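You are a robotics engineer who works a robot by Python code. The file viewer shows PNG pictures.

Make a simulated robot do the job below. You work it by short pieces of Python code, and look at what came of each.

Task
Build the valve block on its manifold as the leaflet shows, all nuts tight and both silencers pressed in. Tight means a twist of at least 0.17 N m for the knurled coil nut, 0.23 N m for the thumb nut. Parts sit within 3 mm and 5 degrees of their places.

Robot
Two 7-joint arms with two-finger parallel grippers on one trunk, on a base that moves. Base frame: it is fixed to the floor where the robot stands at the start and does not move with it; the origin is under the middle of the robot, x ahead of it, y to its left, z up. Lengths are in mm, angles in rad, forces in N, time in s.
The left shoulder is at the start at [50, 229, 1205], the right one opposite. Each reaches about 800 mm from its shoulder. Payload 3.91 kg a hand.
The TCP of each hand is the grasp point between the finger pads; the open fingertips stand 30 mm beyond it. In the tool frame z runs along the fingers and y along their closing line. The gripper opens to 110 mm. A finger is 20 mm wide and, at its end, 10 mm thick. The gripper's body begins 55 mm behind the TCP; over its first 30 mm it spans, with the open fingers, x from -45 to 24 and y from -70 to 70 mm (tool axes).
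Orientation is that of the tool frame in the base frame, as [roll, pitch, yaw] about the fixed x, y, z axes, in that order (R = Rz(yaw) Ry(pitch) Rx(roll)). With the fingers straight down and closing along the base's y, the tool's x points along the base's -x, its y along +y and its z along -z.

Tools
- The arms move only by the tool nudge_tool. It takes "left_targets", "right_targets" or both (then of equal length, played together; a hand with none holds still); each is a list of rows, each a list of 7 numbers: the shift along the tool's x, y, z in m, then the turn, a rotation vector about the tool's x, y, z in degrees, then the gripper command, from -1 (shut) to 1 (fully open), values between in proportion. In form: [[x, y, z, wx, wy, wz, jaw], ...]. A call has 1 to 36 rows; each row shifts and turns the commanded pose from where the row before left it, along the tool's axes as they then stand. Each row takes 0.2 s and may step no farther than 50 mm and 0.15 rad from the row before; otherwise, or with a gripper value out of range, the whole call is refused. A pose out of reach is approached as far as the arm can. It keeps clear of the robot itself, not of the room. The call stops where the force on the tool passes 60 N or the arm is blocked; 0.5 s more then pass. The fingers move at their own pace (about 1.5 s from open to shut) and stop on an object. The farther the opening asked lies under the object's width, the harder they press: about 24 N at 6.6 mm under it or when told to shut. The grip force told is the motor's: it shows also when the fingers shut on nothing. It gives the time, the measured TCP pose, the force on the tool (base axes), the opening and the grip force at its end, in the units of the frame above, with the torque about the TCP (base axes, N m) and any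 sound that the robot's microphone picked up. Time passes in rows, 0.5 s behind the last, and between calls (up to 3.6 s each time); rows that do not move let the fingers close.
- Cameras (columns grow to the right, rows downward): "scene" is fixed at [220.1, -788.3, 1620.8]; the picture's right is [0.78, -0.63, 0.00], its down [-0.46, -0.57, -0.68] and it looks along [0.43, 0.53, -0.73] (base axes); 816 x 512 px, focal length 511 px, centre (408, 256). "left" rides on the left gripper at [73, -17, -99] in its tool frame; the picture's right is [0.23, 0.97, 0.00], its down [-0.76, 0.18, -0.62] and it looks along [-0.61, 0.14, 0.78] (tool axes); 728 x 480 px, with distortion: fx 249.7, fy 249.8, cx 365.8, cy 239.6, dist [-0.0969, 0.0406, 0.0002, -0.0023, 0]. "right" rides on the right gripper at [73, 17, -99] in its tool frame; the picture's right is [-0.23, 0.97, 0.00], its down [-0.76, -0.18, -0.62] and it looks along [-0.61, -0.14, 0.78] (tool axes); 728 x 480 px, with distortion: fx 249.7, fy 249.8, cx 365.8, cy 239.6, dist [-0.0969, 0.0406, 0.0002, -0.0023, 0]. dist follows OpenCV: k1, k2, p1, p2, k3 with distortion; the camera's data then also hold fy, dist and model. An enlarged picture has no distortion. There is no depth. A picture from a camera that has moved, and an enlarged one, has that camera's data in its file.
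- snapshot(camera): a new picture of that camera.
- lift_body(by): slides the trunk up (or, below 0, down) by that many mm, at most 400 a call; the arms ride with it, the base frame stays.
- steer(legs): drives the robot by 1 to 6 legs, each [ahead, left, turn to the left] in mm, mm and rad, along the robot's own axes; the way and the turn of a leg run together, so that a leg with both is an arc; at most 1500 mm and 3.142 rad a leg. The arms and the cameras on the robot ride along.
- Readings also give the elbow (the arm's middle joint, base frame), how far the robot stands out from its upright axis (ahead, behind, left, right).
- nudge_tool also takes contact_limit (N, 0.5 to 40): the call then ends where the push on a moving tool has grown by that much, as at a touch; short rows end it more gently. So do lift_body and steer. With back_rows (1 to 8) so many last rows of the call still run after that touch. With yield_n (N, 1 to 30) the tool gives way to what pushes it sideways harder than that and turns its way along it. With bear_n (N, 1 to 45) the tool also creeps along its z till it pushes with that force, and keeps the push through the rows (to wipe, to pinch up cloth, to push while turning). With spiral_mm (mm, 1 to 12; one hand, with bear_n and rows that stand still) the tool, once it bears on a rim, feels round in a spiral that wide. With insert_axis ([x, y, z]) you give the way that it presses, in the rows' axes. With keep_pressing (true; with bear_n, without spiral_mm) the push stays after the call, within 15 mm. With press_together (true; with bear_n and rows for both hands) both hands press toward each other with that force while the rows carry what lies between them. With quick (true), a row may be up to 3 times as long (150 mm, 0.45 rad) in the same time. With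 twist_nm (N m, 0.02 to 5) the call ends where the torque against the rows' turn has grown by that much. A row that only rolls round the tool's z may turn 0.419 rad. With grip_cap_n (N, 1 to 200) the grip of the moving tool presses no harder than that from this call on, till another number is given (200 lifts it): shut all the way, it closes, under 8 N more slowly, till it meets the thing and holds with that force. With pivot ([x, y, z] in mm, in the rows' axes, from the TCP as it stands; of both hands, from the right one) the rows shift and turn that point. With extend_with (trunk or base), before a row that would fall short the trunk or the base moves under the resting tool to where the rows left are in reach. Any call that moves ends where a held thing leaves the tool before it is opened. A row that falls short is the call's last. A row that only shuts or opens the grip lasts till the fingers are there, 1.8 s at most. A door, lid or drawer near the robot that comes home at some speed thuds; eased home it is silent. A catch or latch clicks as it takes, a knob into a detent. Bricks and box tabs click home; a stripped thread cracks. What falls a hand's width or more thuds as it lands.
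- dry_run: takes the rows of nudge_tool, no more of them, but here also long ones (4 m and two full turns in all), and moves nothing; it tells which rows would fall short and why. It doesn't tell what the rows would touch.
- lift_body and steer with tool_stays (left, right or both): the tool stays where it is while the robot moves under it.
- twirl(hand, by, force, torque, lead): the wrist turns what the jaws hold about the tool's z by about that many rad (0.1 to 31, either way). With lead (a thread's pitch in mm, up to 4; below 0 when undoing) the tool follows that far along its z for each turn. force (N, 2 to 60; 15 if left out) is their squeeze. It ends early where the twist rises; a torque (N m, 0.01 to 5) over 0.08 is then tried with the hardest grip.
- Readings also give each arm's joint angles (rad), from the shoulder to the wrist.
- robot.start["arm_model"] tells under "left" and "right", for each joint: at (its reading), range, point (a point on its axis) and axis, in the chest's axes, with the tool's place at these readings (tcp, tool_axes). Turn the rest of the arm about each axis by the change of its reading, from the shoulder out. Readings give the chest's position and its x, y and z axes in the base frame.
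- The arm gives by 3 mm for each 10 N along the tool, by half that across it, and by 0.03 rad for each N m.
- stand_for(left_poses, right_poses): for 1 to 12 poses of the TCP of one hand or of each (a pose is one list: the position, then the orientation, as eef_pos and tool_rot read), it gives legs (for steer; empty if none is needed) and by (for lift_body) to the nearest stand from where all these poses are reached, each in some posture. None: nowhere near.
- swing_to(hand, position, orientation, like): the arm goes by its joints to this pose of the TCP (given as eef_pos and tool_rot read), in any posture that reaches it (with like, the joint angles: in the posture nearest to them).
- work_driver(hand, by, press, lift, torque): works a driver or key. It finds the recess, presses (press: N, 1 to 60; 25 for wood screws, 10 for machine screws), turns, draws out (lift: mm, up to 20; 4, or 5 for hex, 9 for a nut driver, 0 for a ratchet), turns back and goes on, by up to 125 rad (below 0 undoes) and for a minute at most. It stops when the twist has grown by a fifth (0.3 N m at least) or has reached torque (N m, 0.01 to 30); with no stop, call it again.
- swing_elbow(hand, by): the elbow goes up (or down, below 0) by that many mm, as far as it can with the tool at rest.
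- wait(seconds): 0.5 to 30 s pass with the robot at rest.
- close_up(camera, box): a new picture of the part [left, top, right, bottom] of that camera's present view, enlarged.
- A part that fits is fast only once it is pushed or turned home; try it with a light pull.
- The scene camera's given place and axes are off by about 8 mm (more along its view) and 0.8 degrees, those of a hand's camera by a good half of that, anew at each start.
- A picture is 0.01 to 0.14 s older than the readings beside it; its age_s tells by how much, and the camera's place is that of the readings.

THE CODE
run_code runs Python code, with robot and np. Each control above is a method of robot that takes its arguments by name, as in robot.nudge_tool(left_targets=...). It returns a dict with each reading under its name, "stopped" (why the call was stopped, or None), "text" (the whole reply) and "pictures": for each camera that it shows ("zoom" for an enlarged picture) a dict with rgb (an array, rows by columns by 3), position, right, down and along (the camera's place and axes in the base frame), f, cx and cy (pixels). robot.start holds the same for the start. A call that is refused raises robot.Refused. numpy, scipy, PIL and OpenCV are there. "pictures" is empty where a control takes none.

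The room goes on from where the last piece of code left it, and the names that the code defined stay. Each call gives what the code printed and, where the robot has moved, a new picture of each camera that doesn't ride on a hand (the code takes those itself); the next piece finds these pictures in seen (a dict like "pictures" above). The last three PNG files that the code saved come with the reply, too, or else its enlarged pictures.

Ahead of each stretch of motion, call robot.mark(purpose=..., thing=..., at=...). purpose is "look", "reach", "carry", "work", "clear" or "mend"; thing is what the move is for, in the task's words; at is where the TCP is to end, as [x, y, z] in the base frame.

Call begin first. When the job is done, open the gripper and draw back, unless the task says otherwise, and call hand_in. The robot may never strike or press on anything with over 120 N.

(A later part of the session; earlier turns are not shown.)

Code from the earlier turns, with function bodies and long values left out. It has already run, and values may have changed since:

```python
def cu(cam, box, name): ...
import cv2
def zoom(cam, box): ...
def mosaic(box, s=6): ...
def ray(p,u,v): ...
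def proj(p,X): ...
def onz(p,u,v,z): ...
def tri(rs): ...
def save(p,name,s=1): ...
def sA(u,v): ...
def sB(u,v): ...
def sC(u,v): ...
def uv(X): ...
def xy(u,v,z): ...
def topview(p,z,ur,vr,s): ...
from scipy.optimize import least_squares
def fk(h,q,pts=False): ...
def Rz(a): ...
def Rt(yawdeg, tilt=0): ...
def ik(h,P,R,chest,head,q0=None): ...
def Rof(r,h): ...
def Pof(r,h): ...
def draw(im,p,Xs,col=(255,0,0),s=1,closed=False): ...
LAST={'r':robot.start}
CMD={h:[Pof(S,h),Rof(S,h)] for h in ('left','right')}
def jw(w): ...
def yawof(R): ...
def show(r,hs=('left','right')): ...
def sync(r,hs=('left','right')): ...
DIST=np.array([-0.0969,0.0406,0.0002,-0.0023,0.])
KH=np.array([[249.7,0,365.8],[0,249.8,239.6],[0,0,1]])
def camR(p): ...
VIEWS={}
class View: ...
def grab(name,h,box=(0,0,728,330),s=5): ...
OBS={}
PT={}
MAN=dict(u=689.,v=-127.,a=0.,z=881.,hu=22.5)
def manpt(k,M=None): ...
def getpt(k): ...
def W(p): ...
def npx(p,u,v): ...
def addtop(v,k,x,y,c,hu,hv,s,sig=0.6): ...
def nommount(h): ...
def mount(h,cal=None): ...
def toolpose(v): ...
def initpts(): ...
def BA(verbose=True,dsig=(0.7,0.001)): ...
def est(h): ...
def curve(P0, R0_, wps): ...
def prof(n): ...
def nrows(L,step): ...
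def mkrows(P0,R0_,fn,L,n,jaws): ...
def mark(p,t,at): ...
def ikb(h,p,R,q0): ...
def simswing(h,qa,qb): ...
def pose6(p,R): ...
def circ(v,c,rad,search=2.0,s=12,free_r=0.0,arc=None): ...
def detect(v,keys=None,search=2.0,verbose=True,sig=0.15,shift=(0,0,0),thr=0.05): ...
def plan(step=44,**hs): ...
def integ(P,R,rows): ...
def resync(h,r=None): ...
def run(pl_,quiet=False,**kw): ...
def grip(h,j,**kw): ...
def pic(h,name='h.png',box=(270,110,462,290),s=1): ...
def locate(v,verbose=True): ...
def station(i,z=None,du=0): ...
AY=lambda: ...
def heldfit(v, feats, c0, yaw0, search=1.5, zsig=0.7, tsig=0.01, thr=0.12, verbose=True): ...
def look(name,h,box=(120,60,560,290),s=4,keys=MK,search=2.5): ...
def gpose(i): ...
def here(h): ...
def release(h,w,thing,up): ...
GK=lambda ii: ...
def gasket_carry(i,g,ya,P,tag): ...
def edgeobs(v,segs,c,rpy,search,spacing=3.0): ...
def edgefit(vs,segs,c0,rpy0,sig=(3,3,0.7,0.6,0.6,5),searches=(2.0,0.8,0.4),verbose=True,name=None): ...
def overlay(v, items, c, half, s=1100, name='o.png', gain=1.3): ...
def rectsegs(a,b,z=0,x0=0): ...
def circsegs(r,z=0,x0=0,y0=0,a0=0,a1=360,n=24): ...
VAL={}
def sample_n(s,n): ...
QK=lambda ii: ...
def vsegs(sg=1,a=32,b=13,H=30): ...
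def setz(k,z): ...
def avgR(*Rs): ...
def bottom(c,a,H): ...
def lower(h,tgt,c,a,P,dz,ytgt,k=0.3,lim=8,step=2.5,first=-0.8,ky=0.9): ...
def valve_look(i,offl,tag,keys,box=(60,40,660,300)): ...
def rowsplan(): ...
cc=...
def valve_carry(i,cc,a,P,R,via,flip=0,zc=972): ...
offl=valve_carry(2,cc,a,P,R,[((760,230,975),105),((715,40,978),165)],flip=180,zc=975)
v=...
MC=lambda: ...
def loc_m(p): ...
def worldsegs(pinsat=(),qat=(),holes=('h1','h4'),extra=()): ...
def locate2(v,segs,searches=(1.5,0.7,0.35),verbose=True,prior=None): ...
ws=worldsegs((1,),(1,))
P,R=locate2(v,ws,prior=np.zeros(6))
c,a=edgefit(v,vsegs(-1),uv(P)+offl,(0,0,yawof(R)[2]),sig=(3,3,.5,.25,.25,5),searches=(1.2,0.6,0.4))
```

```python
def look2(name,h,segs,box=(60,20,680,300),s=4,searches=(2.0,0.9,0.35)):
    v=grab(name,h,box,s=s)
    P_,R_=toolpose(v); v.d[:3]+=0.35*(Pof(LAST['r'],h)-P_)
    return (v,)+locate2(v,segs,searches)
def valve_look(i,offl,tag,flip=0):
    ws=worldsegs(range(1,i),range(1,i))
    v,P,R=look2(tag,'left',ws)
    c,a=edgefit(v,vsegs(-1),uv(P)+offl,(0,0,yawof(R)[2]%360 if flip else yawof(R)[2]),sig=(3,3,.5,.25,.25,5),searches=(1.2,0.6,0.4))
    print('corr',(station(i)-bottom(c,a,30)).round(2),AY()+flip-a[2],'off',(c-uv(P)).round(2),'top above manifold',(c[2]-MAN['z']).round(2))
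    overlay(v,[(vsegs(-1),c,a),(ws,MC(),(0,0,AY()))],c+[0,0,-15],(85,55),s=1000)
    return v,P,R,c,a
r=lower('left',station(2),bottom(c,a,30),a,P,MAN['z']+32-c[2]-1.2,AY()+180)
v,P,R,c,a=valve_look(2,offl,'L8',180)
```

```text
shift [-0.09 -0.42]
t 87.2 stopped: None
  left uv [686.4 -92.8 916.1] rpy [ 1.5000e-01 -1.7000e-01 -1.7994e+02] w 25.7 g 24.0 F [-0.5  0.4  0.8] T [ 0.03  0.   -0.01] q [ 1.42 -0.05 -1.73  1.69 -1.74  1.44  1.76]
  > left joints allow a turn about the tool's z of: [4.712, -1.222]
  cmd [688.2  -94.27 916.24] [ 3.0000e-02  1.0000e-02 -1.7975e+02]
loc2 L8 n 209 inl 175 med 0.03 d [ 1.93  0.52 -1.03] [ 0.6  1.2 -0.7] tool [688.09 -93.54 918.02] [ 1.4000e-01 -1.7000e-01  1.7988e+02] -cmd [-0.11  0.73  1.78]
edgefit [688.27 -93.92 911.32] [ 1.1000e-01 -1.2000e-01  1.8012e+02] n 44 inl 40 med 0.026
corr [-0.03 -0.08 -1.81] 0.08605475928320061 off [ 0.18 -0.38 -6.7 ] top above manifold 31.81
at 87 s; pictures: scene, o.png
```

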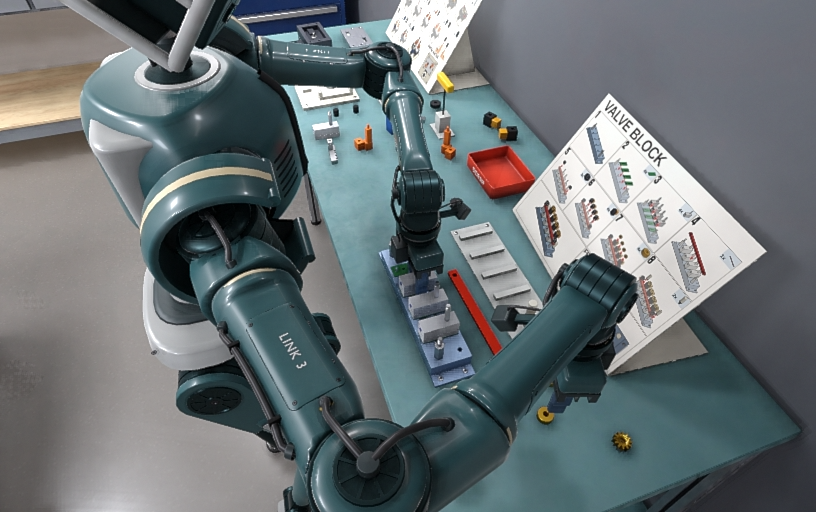

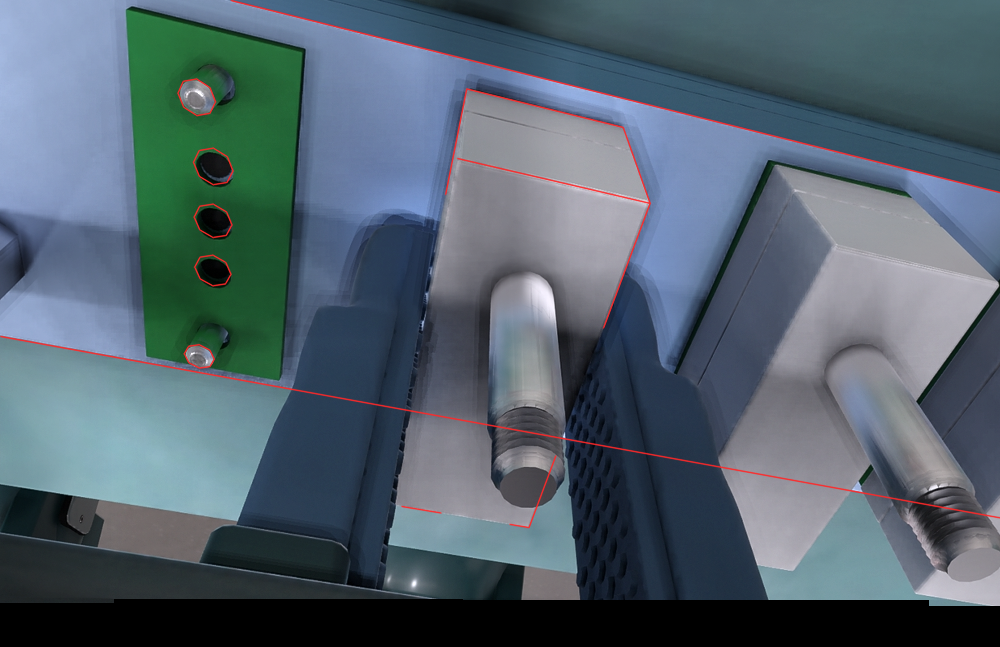

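```python
CMD['left']=[(P+CMD['left'][0])/2,avgR(R,CMD['left'][1])]
c4,y4=VAL['v4'];t=np.array([645.0,486.3,879.2+7]);c0=here('left');ya=y4+180
pl_=plan(step=44,left=dict(wps=[(c0+[0,0,66],Rt(180)),((675,150,995),Rt(ya)),(t+[0,-20,90],Rt(ya)),(t+[0,0,45],Rt(ya)),(t,Rt(ya))],jaw=jw(42),at=0.3))
dr=robot.dry_run(**pl_)['text'];print(dr)
if 'every' in dr:
    release('left',34,'valve',60)
    pl_=plan(step=44,left=dict(wps=[(c0+[0,0,66],Rt(180)),((675,150,995),Rt(ya)),(t+[0,-20,90],Rt(ya)),(t+[0,0,45],Rt(ya)),(t,Rt(ya))],jaw=jw(42),at=0.3))
    mark('reach','valve',t)
    r=run(pl_)
    v=grab('L9','left',(240,100,450,300),s=4)
    P,R=toolpose(v)
    cc,a=edgefit(v,vsegs(-1),t-[0,0,7],(0,0,ya),sig=(3,3,2,.2,.2,5),searches=(3,2,1.2,0.6,0.4))
    print('valve-tool',Rz(-np.radians(ya))@(cc-uv(P)).round(2),a[2]-yawof(R)[2])
    overlay(v,[(vsegs(-1),cc,a)],cc,(50,45),s=800);
```

```text
every row is in reach
t 92.2 stopped: None
  left uv [643.4 487.  884.5] rpy [3.000e-02 1.700e-01 1.792e+02] w 41.6 g 0.1 F [ 0.2 -0.2 -0.1] T [ 0.   -0.03  0.01] q [ 1.37  1.78 -1.83  2.04 -1.75  1.14  0.28]
  > left joints allow a turn about the tool's z of: [3.142, -2.618]
  cmd [645.  486.3 886.2] [  0.     0.   178.87]
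edgefit [644.53 484.38 878.62] [ 1.0000e-02 -8.0000e-02  1.7876e+02] n 44 inl 38 med 0.028
valve-tool [-2.48681365  2.35145867 -6.85      ] -0.40269145353977365
at 92 s; pictures: scene, o.png
```

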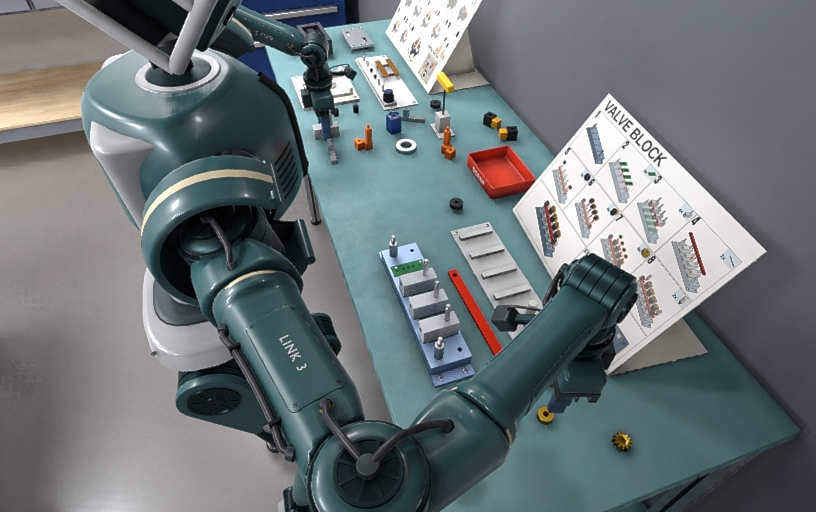

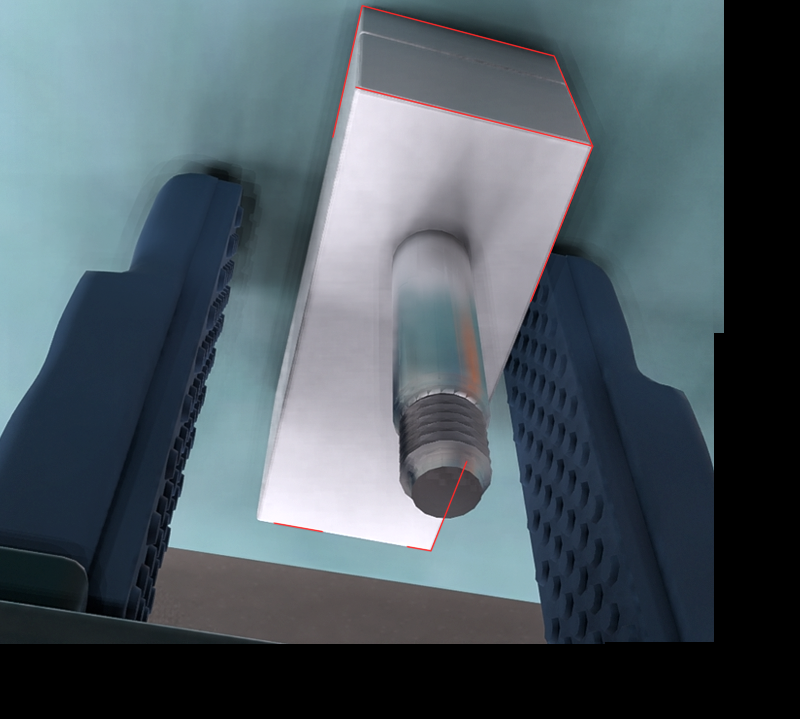

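```python
offl=valve_carry(1,cc,a,P,R,[((655,420,975),179.3),((680,120,980),180)],flip=180,zc=975)
if offl is not None: v,P,R,c,a=valve_look(1,offl,'L10',180)
```

```text
w 25.8 23.6
20 every row is in reach
t 97.3 stopped: None
  left uv [685.  -41.1 929.6] rpy [ 2.0000e-02 -1.7000e-01 -1.7971e+02] w 25.8 g 24.0 F [-0.1  0.6 -2.3] T [-0.05 -0.01 -0.02] q [ 1.38  0.12 -1.69  1.87 -1.79  1.5   1.78]
  > left joints allow a turn about the tool's z of: [4.712, -1.222]
  cmd [685.5  -41.85 930.16] [-0.000e+00  9.000e-02 -1.798e+02]
loc2 L10 n 163 inl 149 med 0.031 d [ 0.05  0.75 -0.04] [ 2.1  0.5 -1. ] tool [685.79 -41.77 930.39] [-1.600e-01 -6.000e-02 -1.798e+02] -cmd [0.29 0.08 0.23]
edgefit [688.28 -42.01 922.45] [ 1.0000e-02 -8.0000e-02  1.8038e+02] n 45 inl 39 med 0.022
corr [ -0.25  -0.04 -12.94] -0.179630124045417 off [ 2.49 -0.24 -7.94] top above manifold 42.94
at 97 s; pictures: scene, o.png
```

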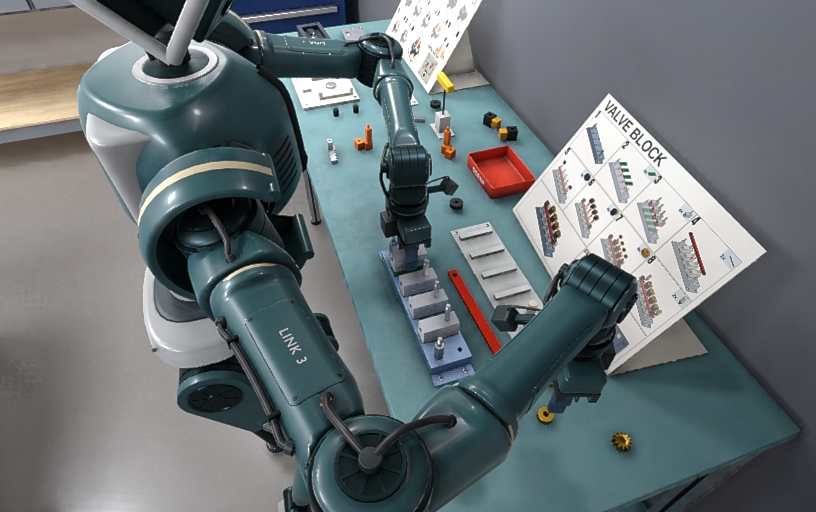

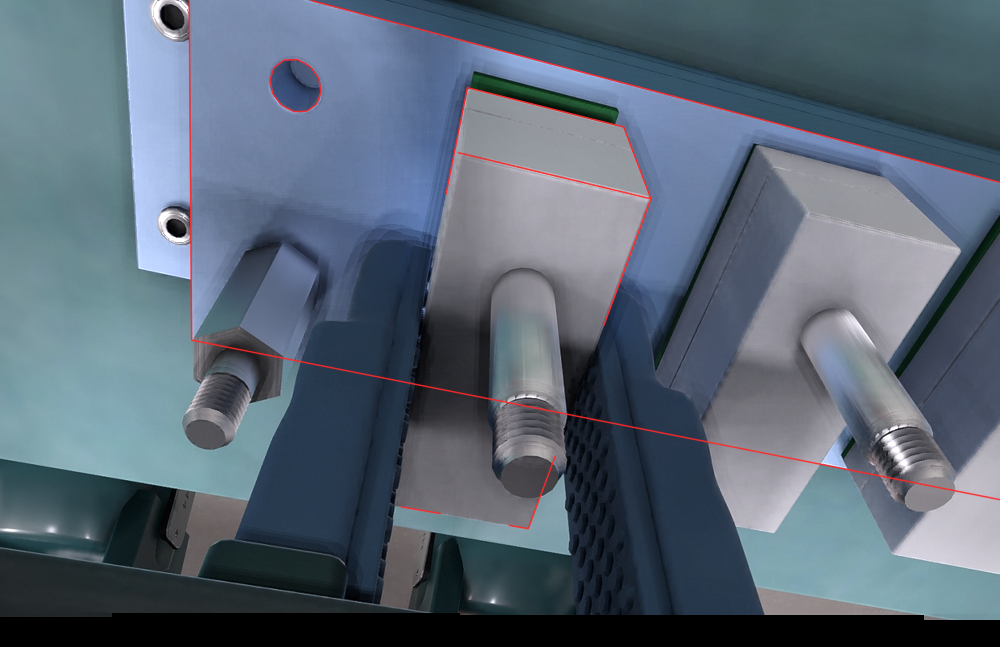

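```python
r=lower('left',station(1),bottom(c,a,30),a,P,MAN['z']+32-c[2]-1.2,AY()+180)
v,P,R,c,a=valve_look(1,offl,'L11',180)
# stud tops
def multicirc(views,c,rad,search=1.5,free=0.5,it=2):
    c=np.array(c,float)
    for _ in range(it):
        rs=[];info=[]
        for vn in views:
            vv=VIEWS[vn];res=circ(vv,c,rad,search,free_r=free)
            if res is None or res[2]<0.1: continue
            o,_R=vv.pose();d=W(res[0])-o;rs.append((o,d/np.linalg.norm(d)));info.append((vn,round(res[1],2),round(res[2],2)))
        X,e=tri(rs);c=uv(X)
    print(c.round(2),loc_m(c).round(2),info,np.round(e,2));return c
ST1=multicirc(['R5','R6','R7','L10','L11','L7','R12'],(672,0,928.8),3.0)
ST4=multicirc(['R22','R23','R1','R9','L4','S'],(673,-240,928.8),3.0)
print(PT['barL'],PT['barR'])
```

```text
shift [-0.17 -0.01]
t 99.1 stopped: None
  left uv [684.7 -42.2 918.8] rpy [ -0.21   0.   179.72] w 25.8 g 23.9 F [-0.5  0.3  0.7] T [ 0.04 -0.04  0.03] q [ 1.36  0.11 -1.7   1.86 -1.82  1.48  1.76]
  > left joints allow a turn about the tool's z of: [4.712, -1.396]
  cmd [685.33 -41.87 918.02] [-0.0000e+00  9.0000e-02 -1.7996e+02]
loc2 L11 n 159 inl 140 med 0.025 d [-0.11  0.85 -0.14] [-0.1  0.2  1.3] tool [685.23 -42.05 919.62] [-7.0000e-02  1.7000e-01  1.7971e+02] -cmd [-0.1  -0.18  1.6 ]
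edgefit [687.87 -42.31 911.57] [ 1.7000e-01 -2.3000e-01  1.7988e+02] n 44 inl 40 med 0.03
corr [ 0.24  0.35 -2.05] 0.3232865354635521 off [ 2.63 -0.26 -8.06] top above manifold 32.05
[ 6.7173e+02 -1.5000e-01  9.3014e+02] [-16.11 119.96  50.62] [('R5', np.float64(2.94), 0.49), ('R6', np.float64(2.94), 0.6), ('R7', np.float64(2.94), 0.47), ('L10', np.float64(2.95), 0.9), ('L11', np.float64(2.96), 0.99), ('L7', np.float64(2.95), 0.72)] [0.05 0.09 0.09 0.04 0.15 0.19]
[ 672.63 -240.21  930.06] [ -16.06 -120.1    50.54] [('R22', np.float64(2.95), 0.34), ('R23', np.float64(2.95), 0.35), ('R1', np.float64(2.99), 1.45), ('L4', np.float64(2.94), 1.07), ('S', np.float64(2.97), 0.41)] [0.07 0.05 0.06 0.1  0.05]
[773.6878064  -68.66158358 857.35948897] [ 780.56658746 -308.57937266  857.40974236]
at 99 s; pictures: scene, o.png
```

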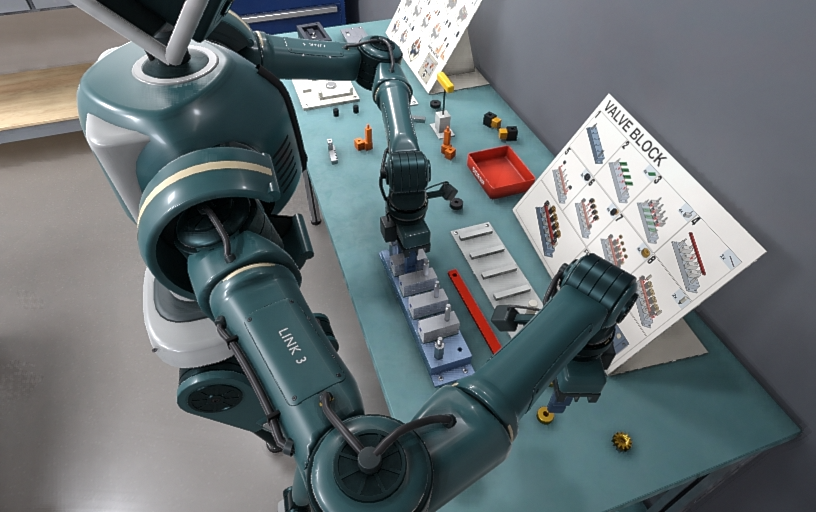

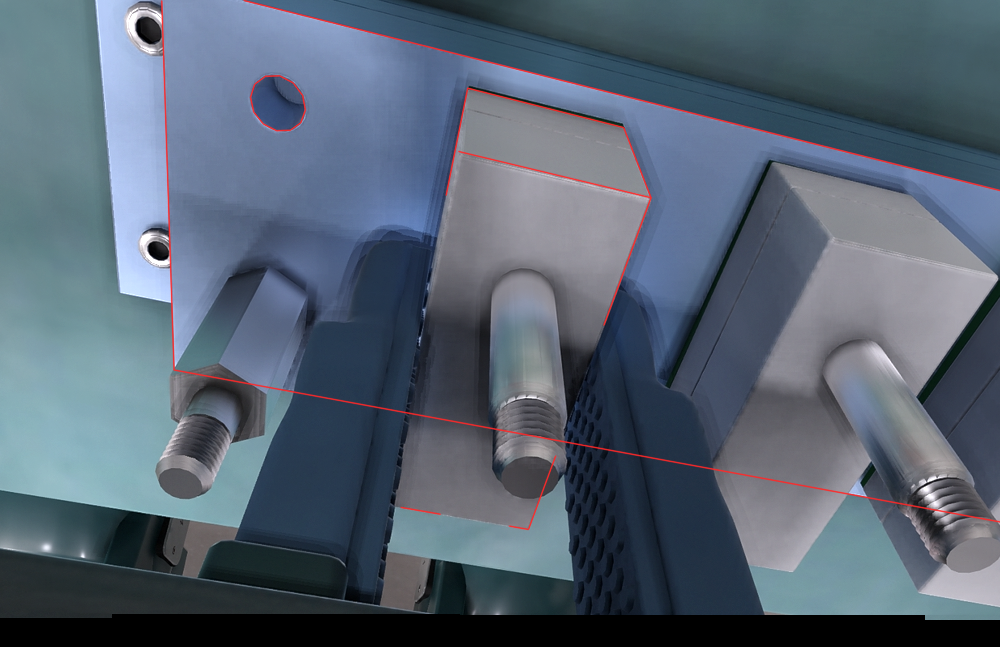

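```python
pp=robot.snapshot(camera='right')['pictures']['right'];save(pp,'r.png',2)
om,Rm=mount('right')
def rawn(px): return cv2.undistortPointsIter(np.array([[px]],float),KH,DIST,None,None,(3,100,1e-9))[0,0]
for px in [(129,385),(168,311),(546,263),(592,339)]:
    d=Rm@np.r_[rawn(px),1];print(px,[(om+d*(x-om[0])/d[0]).round(1) for x in (24,18)],(om+d*(-55-om[2])/d[2]).round(1))
save(zoom('scene',[470,280,650,420]),'sz.png',1.3)
STEM={}
for i,views in ((4,['L4','L7','L8','L10','L5']),(3,['L7','L8','L10','L11']),(2,['L10','L11'])):
    try: STEM[i]=multicirc(views,station(i,948.5,15),3.3,search=2)
    except Exception as e: print(i,e)
```

```text
(129, 385) [array([ 24. , -52.7, -75.4]), array([ 18. , -61.2, -72.6])] [ -19.2 -113.4  -55. ]
(168, 311) [array([ 24. , -57.7, -53. ]), array([ 18. , -66.7, -47.5])] [ 26.2 -54.3 -55. ]
(546, 263) [array([ 24. ,  54.5, -57.1]), array([ 18. ,  58.7, -52.2])] [ 21.4  56.3 -55. ]
(592, 339) [array([ 24. ,  52. , -77.2]), array([ 18. ,  55.9, -74.5])] [-26.6  84.7 -55. ]
4 Singular matrix
3 Singular matrix
2 Singular matrix
at 99 s; pictures: r.png, sz.png
```

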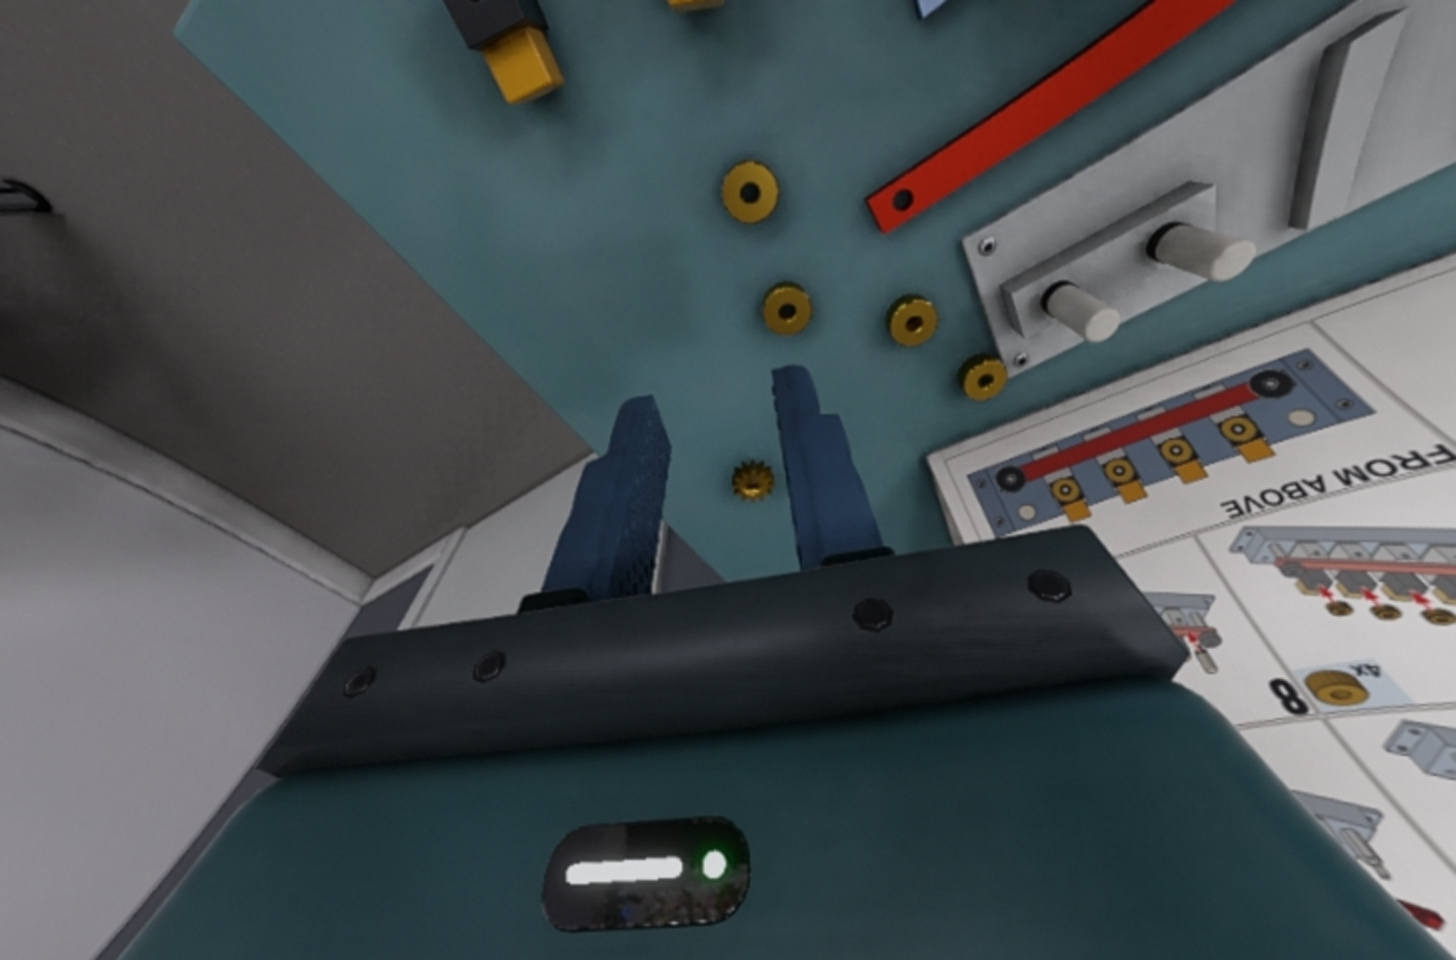

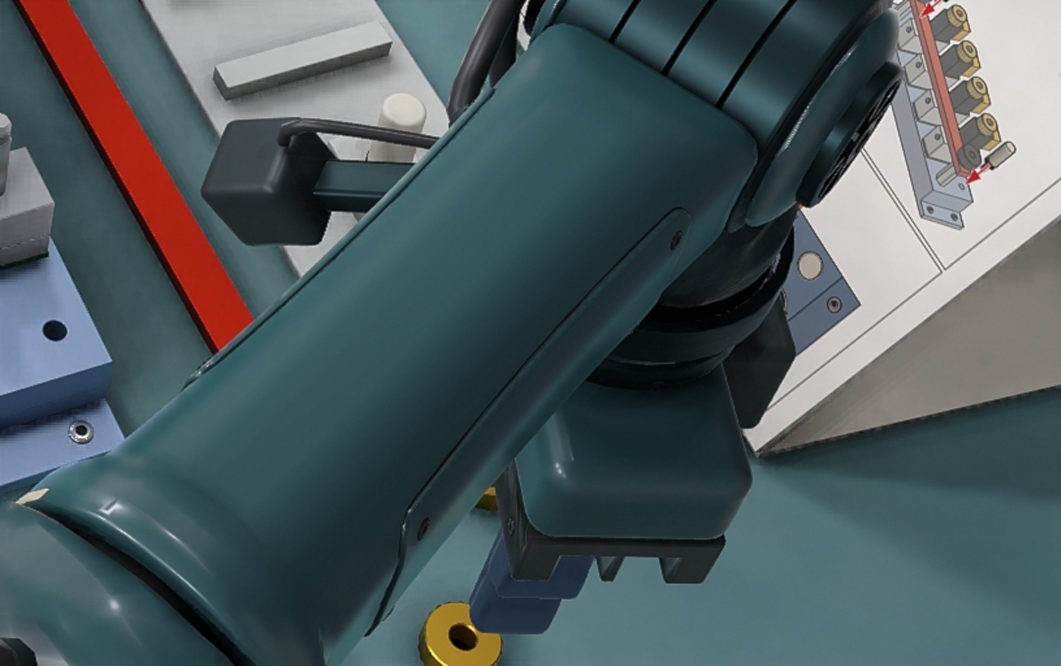

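```python
CMD['left']=[(P+CMD['left'][0])/2,avgR(R,CMD['left'][1])]
resync('right')
release('left',34,'valve',60)
bc=(PT['barL']+PT['barR'])/2;d=PT['barL']-PT['barR'];yb=float(np.degrees(np.arctan2(-d[0],d[1])));print(bc,yb)
t=np.array([bc[0],bc[1],bc[2]-8+31.5+10]);c0=here('left')
pl_=plan(step=40,left=dict(wps=[(c0+[0,0,66],Rt(180)),((720,120,1030),Rt(150)),((760,300,1060),Rt(100))],jaw=jw(44),at=0.3),
  right=dict(wps=[((776,-290,1005),Rt(-65)),(t+[0,-10,75],Rt(yb-90)),(t+[0,0,40],Rt(yb-90)),(t,Rt(yb-90))],jaw=jw(32)))
dr=robot.dry_run(**pl_)['text'];print(len(pl_['left_targets']),dr)
if 'every' in dr:
    mark('reach','bar',t-[0,0,10])
    r=run(pl_)
    ws=worldsegs()
    v,P,R=look2('R24','right',ws,box=(0,0,640,300))
    BARS=[((-9,-134,0),(-9,134,0)),((9,-134,0),(9,134,0))]+circsegs(4.8,0,0,120,n=12)+circsegs(4.8,0,0,-120,n=12)
    c,a=edgefit(v,BARS,bc,(0,0,yb),sig=(3,3,.3,.05,.05,5))
    print((c-uv(P)).round(2))
    overlay(v,[(BARS,c,a),(ws,MC(),(0,0,AY()))],c+[-10,20,0],(110,80),s=1000)
```

```text
[ 777.12719693 -188.62047812  857.38461566] 1.6423008096156575
17 every row is in reach
t 103.5 stopped: None
  left uv [ 759.1  301.7 1058.5] rpy [-3.0000e-02  2.3000e-01  1.0019e+02] w 43.6 g 0.0 F [ 0.6  0.  -0.8] T [0.   0.   0.03] q [ 1.56  1.19 -1.4   2.07 -1.5   1.71 -0.51]
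  right uv [ 777.1 -188.   891.6] rpy [ -0.09  -0.17 -88.55] w 31.9 g 0.0 F [ 0.1 -0.2 -0.3] T [-0.03 -0.01 -0.05] q [ 1.53  0.83 -1.93  1.94 -1.74  1.22 -0.45]
  > left joints allow a turn about the tool's z of: [2.443, -3.491]
  > right joints allow a turn about the tool's z of: [3.491, -2.443]
  cmd [ 760.  300. 1060.] [  0.   0. 100.]
  cmd [ 777.13 -188.62  890.88] [  0.     0.   -88.36]
loc2 R24 n 64 inl 60 med 0.017 d [0.88 0.55 0.34] [ 0.8 -0.2  0.7] tool [ 778.43 -187.08  890.57] [-1.900e-01 -5.000e-02 -8.839e+01] -cmd [ 1.31  1.54 -0.32]
edgefit [ 777.23 -188.53  856.05] [ 0.03 -0.01  1.72] n 120 inl 119 med 0.036
[ -1.2   -1.45 -34.51]
at 104 s; pictures: scene, o.png
```

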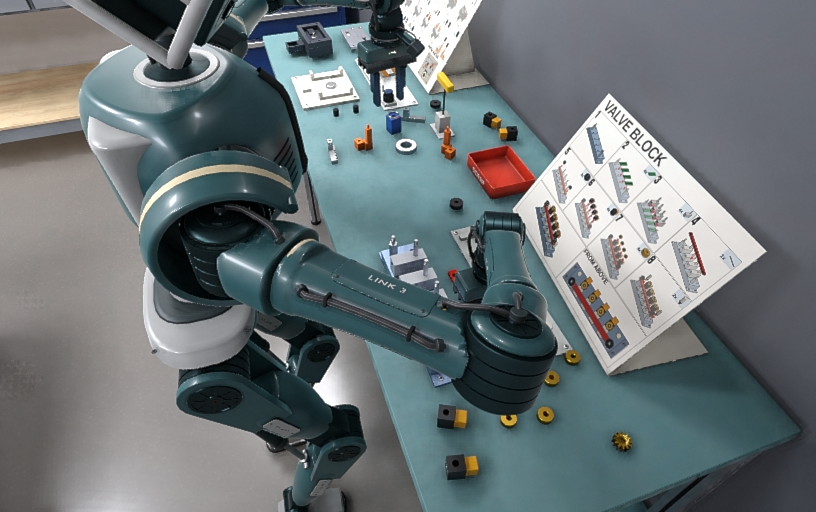

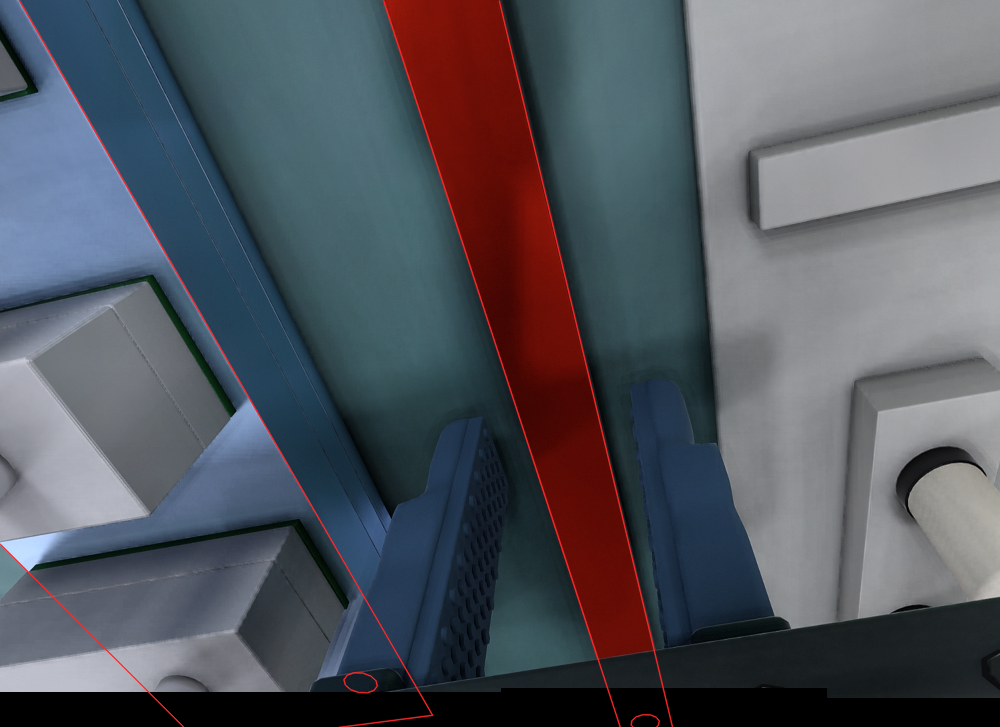

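```python
VP={}
for i,views in ((4,['L4','L5','L7','L10','R24']),(3,['L7','L8','L10','L11','R24']),(2,['L10','L11','R24']),(1,None)):
    if views is None: continue
    vs=[VIEWS[n] for n in views if n!='R24']
    c_,a_=edgefit(vs,rectsegs(31.9,12.9),station(i,MAN['z']+32),(0,0,AY()),sig=(3,3,.05,.02,.02,5),searches=(1.0,0.6,0.4));VP[i]=(c_,a_[2]);print(i,(c_-station(i)).round(2))
VP[1]=(station(1,MAN['z']+32)+[-0.25,-0.3,0],AY()-0.3)
def valvesegs(ii):
    out=[]
    for i in ii:
        c_,y_=VP[i];Rm=Rz(np.radians(y_)-MAN['a']);l=loc_m(c_)
        out+=[(l+Rm@np.array(p),l+Rm@np.array(q)) for p,q in rectsegs(31.9,12.9)]
    return out
v.d[:]=0
P,R=locate2(v,worldsegs(extra=valvesegs((2,3,4))),searches=(2,0.9,0.35))
CMD['right']=[(2*P+CMD['right'][0])/3,avgR(R,CMD['right'][1])]
t=np.array([bc[0],bc[1],bc[2]-8+31.3])
r=run(plan(step=4,right=dict(wps=[(t,Rt(yb-90))])),contact_limit=6)
r=grip('right',-1,grip_cap_n=200)
ws=worldsegs(extra=valvesegs((2,3,4)))
v,P,R=look2('R25','right',ws,box=(0,0,640,300))
c,a=edgefit(v,BARS,bc,(0,0,yb),sig=(3,.01,.05,.05,.05,5))
print((c-uv(P)).round(2))
overlay(v,[(BARS,c,a),(ws,MC(),(0,0,AY()))],c+[-40,10,10],(130,80),s=1100);
```

```text
edgefit [ 688.26 -197.91  911.73] [-0.01  0.01  0.46] n 212 inl 139 med 0.081
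4 [-0.28  0.15 32.21]
edgefit [ 688.61 -146.29  911.74] [0.01 0.01 0.22] n 184 inl 127 med 0.105
3 [ 0.25 -0.24 32.23]
edgefit [688.55 -94.34 911.54] [-0.    0.    0.34] n 85 inl 56 med 0.114
2 [ 0.37 -0.28 32.03]
loc2 R24 n 163 inl 126 med 0.065 d [ 0.49 -0.76 -0.33] [1.1 0.1 1.2] tool [ 778.04 -188.39  889.89] [-2.200e-01 -5.000e-02 -8.837e+01] -cmd [ 0.91  0.23 -0.99]
t 104.8 stopped: None
  right uv [ 779.7 -189.3  882. ] rpy [ 3.000e-02 -1.700e-01 -8.855e+01] w 31.9 g 0.1 F [0.8 0.2 1. ] T [ 0.   -0.01 -0.02] q [ 1.51  0.82 -1.94  1.92 -1.76  1.2  -0.45]
  > right joints allow a turn about the tool's z of: [3.491, -2.443]
  cmd [ 777.13 -188.62  880.68] [  0.     0.   -88.36]
t 105.6 stopped: None
  right uv [ 779.7 -189.2  881.9] rpy [ 3.000e-02 -1.700e-01 -8.855e+01] w 17.4 g 23.9 F [-0.9 -0.2  0.3] T [-0.01 -0.01 -0.02] q [ 1.51  0.82 -1.94  1.92 -1.76  1.2  -0.45]
  > right joints allow a turn about the tool's z of: [3.491, -2.443]
  cmd [ 777.13 -188.62  880.68] [  0.     0.   -88.36]
loc2 R25 n 118 inl 92 med 0.047 d [ 0.63  0.57 -0.34] [1.1 1.5 0.8] tool [ 778.83 -189.13  880.75] [-5.00e-02 -6.00e-02 -8.84e+01] -cmd [ 1.7  -0.51  0.07]
edgefit [ 778.64 -188.62  857.34] [-0.04 -0.01  1.36] n 89 inl 77 med 0.075
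[ -0.18   0.51 -23.41]
at 106 s; pictures: scene, o.png
```

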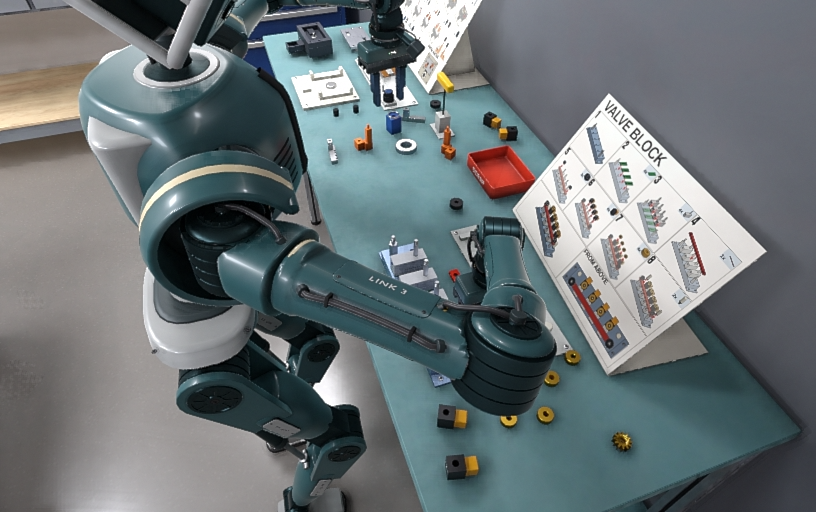

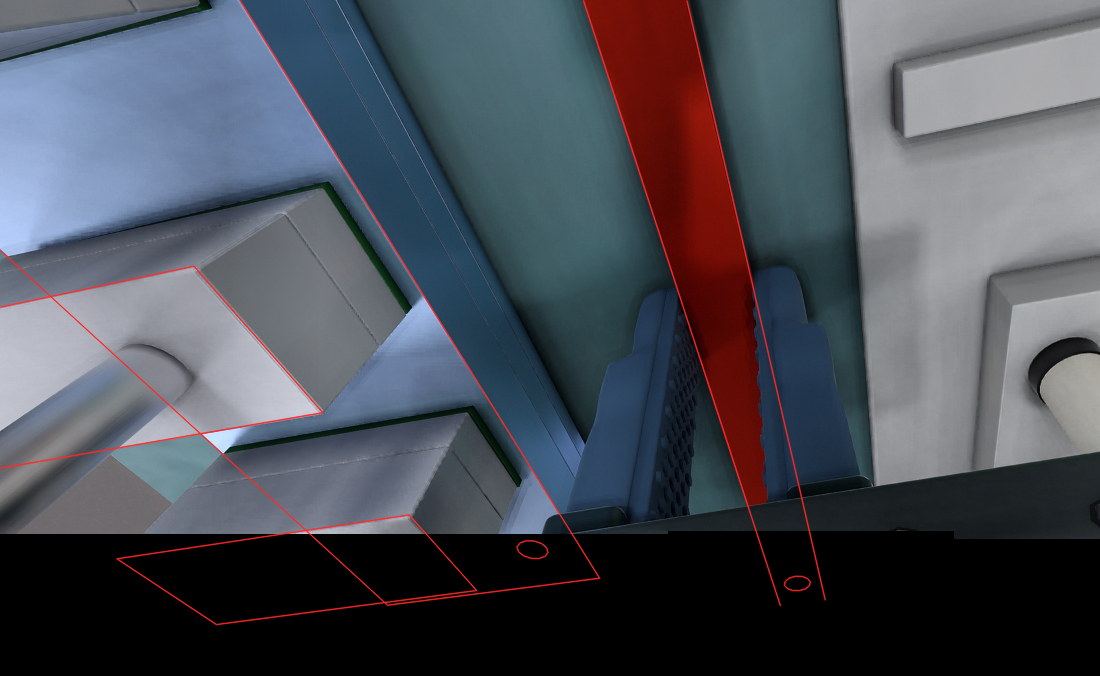

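```python
Rg=avgR(R,Rof(r,'right'));CMD['right']=[(2*P+CMD['right'][0])/3,Rg]
offb=c-uv(P);yb2=a[2];dyb=yb2-yawof(R)[2]
SC=(ST1+ST4)/2
Rp=Rz(np.radians(AY()-yb2))@Rg
t=np.array([SC[0],SC[1],930.1+3.5+8])-offb;c0=here('right')
mark('carry','bar',t-[0,0,22])
r=run(plan(step=26,right=dict(wps=[(c0+[0,0,40],Rg),(c0+[-12,8,104],Rg),((700,-135,998),Rp),(t+[0,0,14],Rp),(t,Rp)])))
if not r['stopped']:
    ws=worldsegs(extra=valvesegs((1,2,3,4)))
    v,P,R=look2('R26','right',ws,box=(100,0,640,300))
    BARS=[((-8.92,-134,0),(-8.92,-25,0)),((-8.92,12,0),(-8.92,134,0)),((8.92,12,0),(8.92,134,0))]
    c,a=edgefit(v,BARS,uv(P)+offb,(0,0,yawof(R)[2]+dyb),sig=(3,.01,.1,.5,.05,5),searches=(1.2,0.6,0.35))
    print((c-uv(P)).round(2),'corr',(SC-c).round(2),AY()-a[2])
    overlay(v,[(BARS,c,a),(ws,MC(),(0,0,AY()))],c+[10,20,0],(90,70),s=1000)
    save(zoom('scene',[360,205,450,275]),'sz.png')
```

```text
t 108.5 stopped: None
  right uv [ 672.8 -119.3  966.6] rpy [ -0.15   0.   -89.7 ] w 17.4 g 24.5 F [ 0.6 -0.7 -0.8] T [ 0.02 -0.02  0.01] q [ 1.66  0.74 -1.87  2.34 -1.69  1.36  0.03]
  > right joints allow a turn about the tool's z of: [2.967, -2.967]
  cmd [ 672.36 -120.69  965.01] [-1.000e-02 -1.100e-01 -8.964e+01]
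loc2 R26 n 174 inl 107 med 0.105 d [ 0.12 -1.49 -0.43] [ 2.5 -2.1  0.8] tool [ 672.82 -120.47  965.27] [-7.000e-02  9.000e-02 -8.949e+01] -cmd [0.45 0.22 0.26]
edgefit [ 672.67 -119.96  941.84] [ 0.08 -0.    0.32] n 69 inl 69 med 0.006
[ -0.15   0.51 -23.43] corr [ -0.49  -0.22 -11.74] -0.12106579107076773
at 109 s; pictures: scene, o.png, sz.png
```

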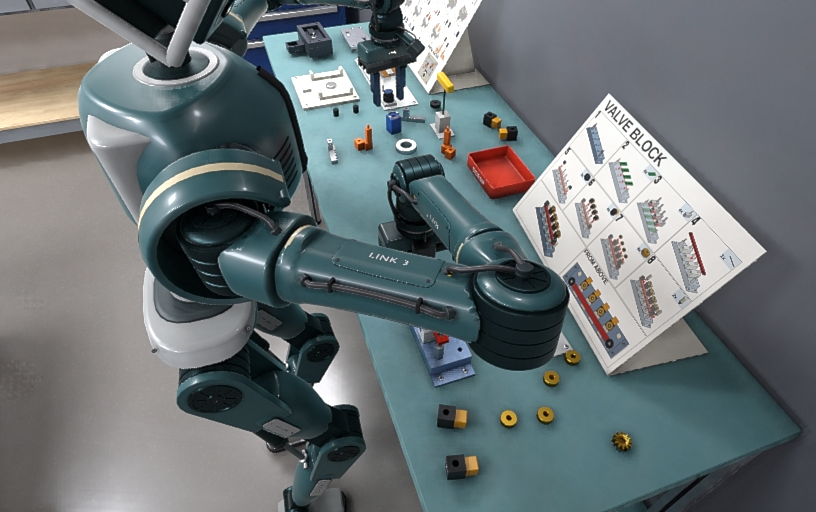

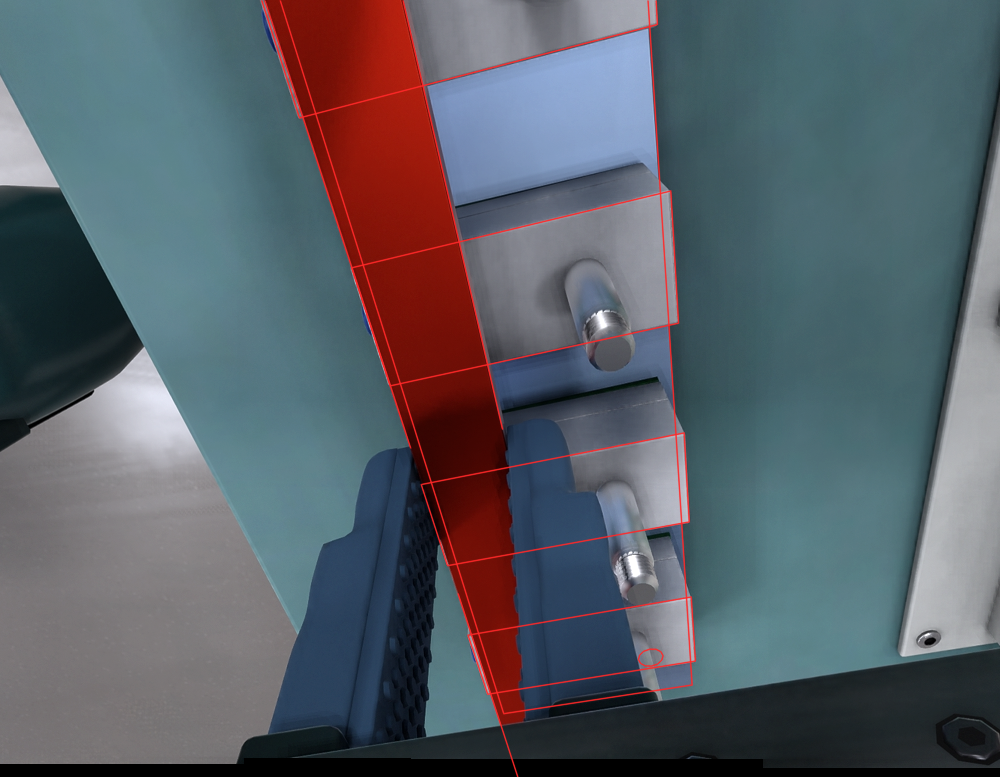

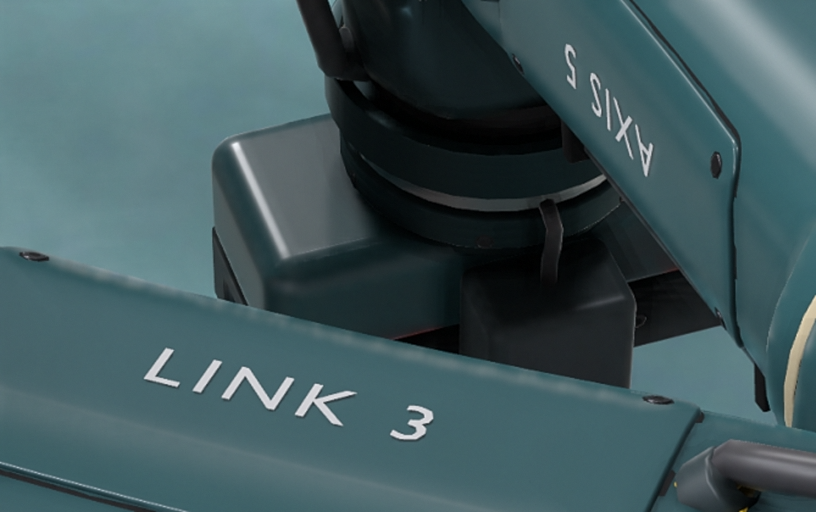

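```python
def sview(name,box):
    return View(name,'scene',[zoom('scene',list(box))])
vs_=sview('S2',(380,300,516,385))
hc=c+Rz(np.radians(a[2]))@np.array([0,-120,0])
res=circ(vs_,hc,4.8,2.0);print(res,hc,ST4)
print(circ(vs_,manpt('h4'),4.25,1.0),manpt('h4'))
overlay(vs_,[(circsegs(4.8),hc,(0,0,0)),(circsegs(4.25),manpt('h4'),(0,0,0))],hc+[10,0,-20],(50,40),s=800);
```

```text
(array([ 672.82509772, -240.28539852,  941.83778813]), np.float64(4.717122003570158), 0.030698537023006303, 0.5756801889535703) [ 673.34380451 -239.95799993  941.83778813] [ 672.62671253 -240.20809715  930.05870182]
(array([ 710.56571402, -240.05126741,  879.51379551]), np.float64(4.232493961975144), 1.7510168457203796, 2.0642187557448652) [ 710.60845251 -239.97612507  879.51379551]
at 109 s; pictures: o.png
```

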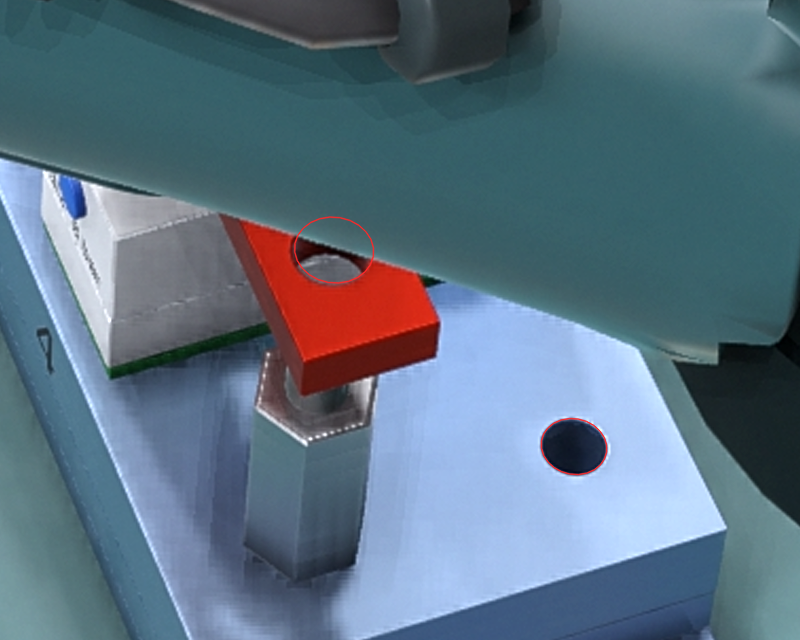

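```python
c_=c+[-0.1,-0.15,0]
r=lower('right',SC,c_,a,P,MAN['z']+40-c[2]-1.2,AY(),step=3.5,ky=0.5,first=-1.5)
v,P,R=look2('R27','right',ws,box=(100,0,640,300))
c,a=edgefit(v,BARS,uv(P)+offb,(0,0,yawof(R)[2]+dyb),sig=(3,.01,.1,.5,.05,5),searches=(1.2,0.6,0.35))
print('top above manifold',c[2]-MAN['z'],(c-SC).round(2))
overlay(v,[],c+[10,20,0],(90,70),s=800)
save(zoom('scene',[380,300,516,385]),'sz.png')
```

```text
shift [-0.25 -0.  ]
t 110.8 stopped: None
  right uv [ 672.5 -120.4  943.1] rpy [-3.00e-02 -1.10e-01 -8.97e+01] w 17.4 g 23.8 F [-0.3 -0.3  3.7] T [-0.05  0.   -0.05] q [ 1.61  0.73 -1.9   2.32 -1.76  1.33  0.04]
  > right joints allow a turn about the tool's z of: [2.967, -2.967]
  cmd [ 672.11 -120.7   941.48] [-1.00e-02 -1.10e-01 -8.97e+01]
loc2 R27 n 208 inl 132 med 0.085 d [ 0.   -0.77 -0.46] [ 0.9 -0.5  1.5] tool [ 672.56 -121.29  943.29] [-1.000e-02 -4.000e-02 -8.956e+01] -cmd [ 0.45 -0.6   1.81]
edgefit [ 672.44 -120.78  919.85] [-0.   -0.    0.28] n 69 inl 69 med 0.009
top above manifold 40.34092975910414 [  0.26  -0.6  -10.24]
at 111 s; pictures: scene, o.png, sz.png
```

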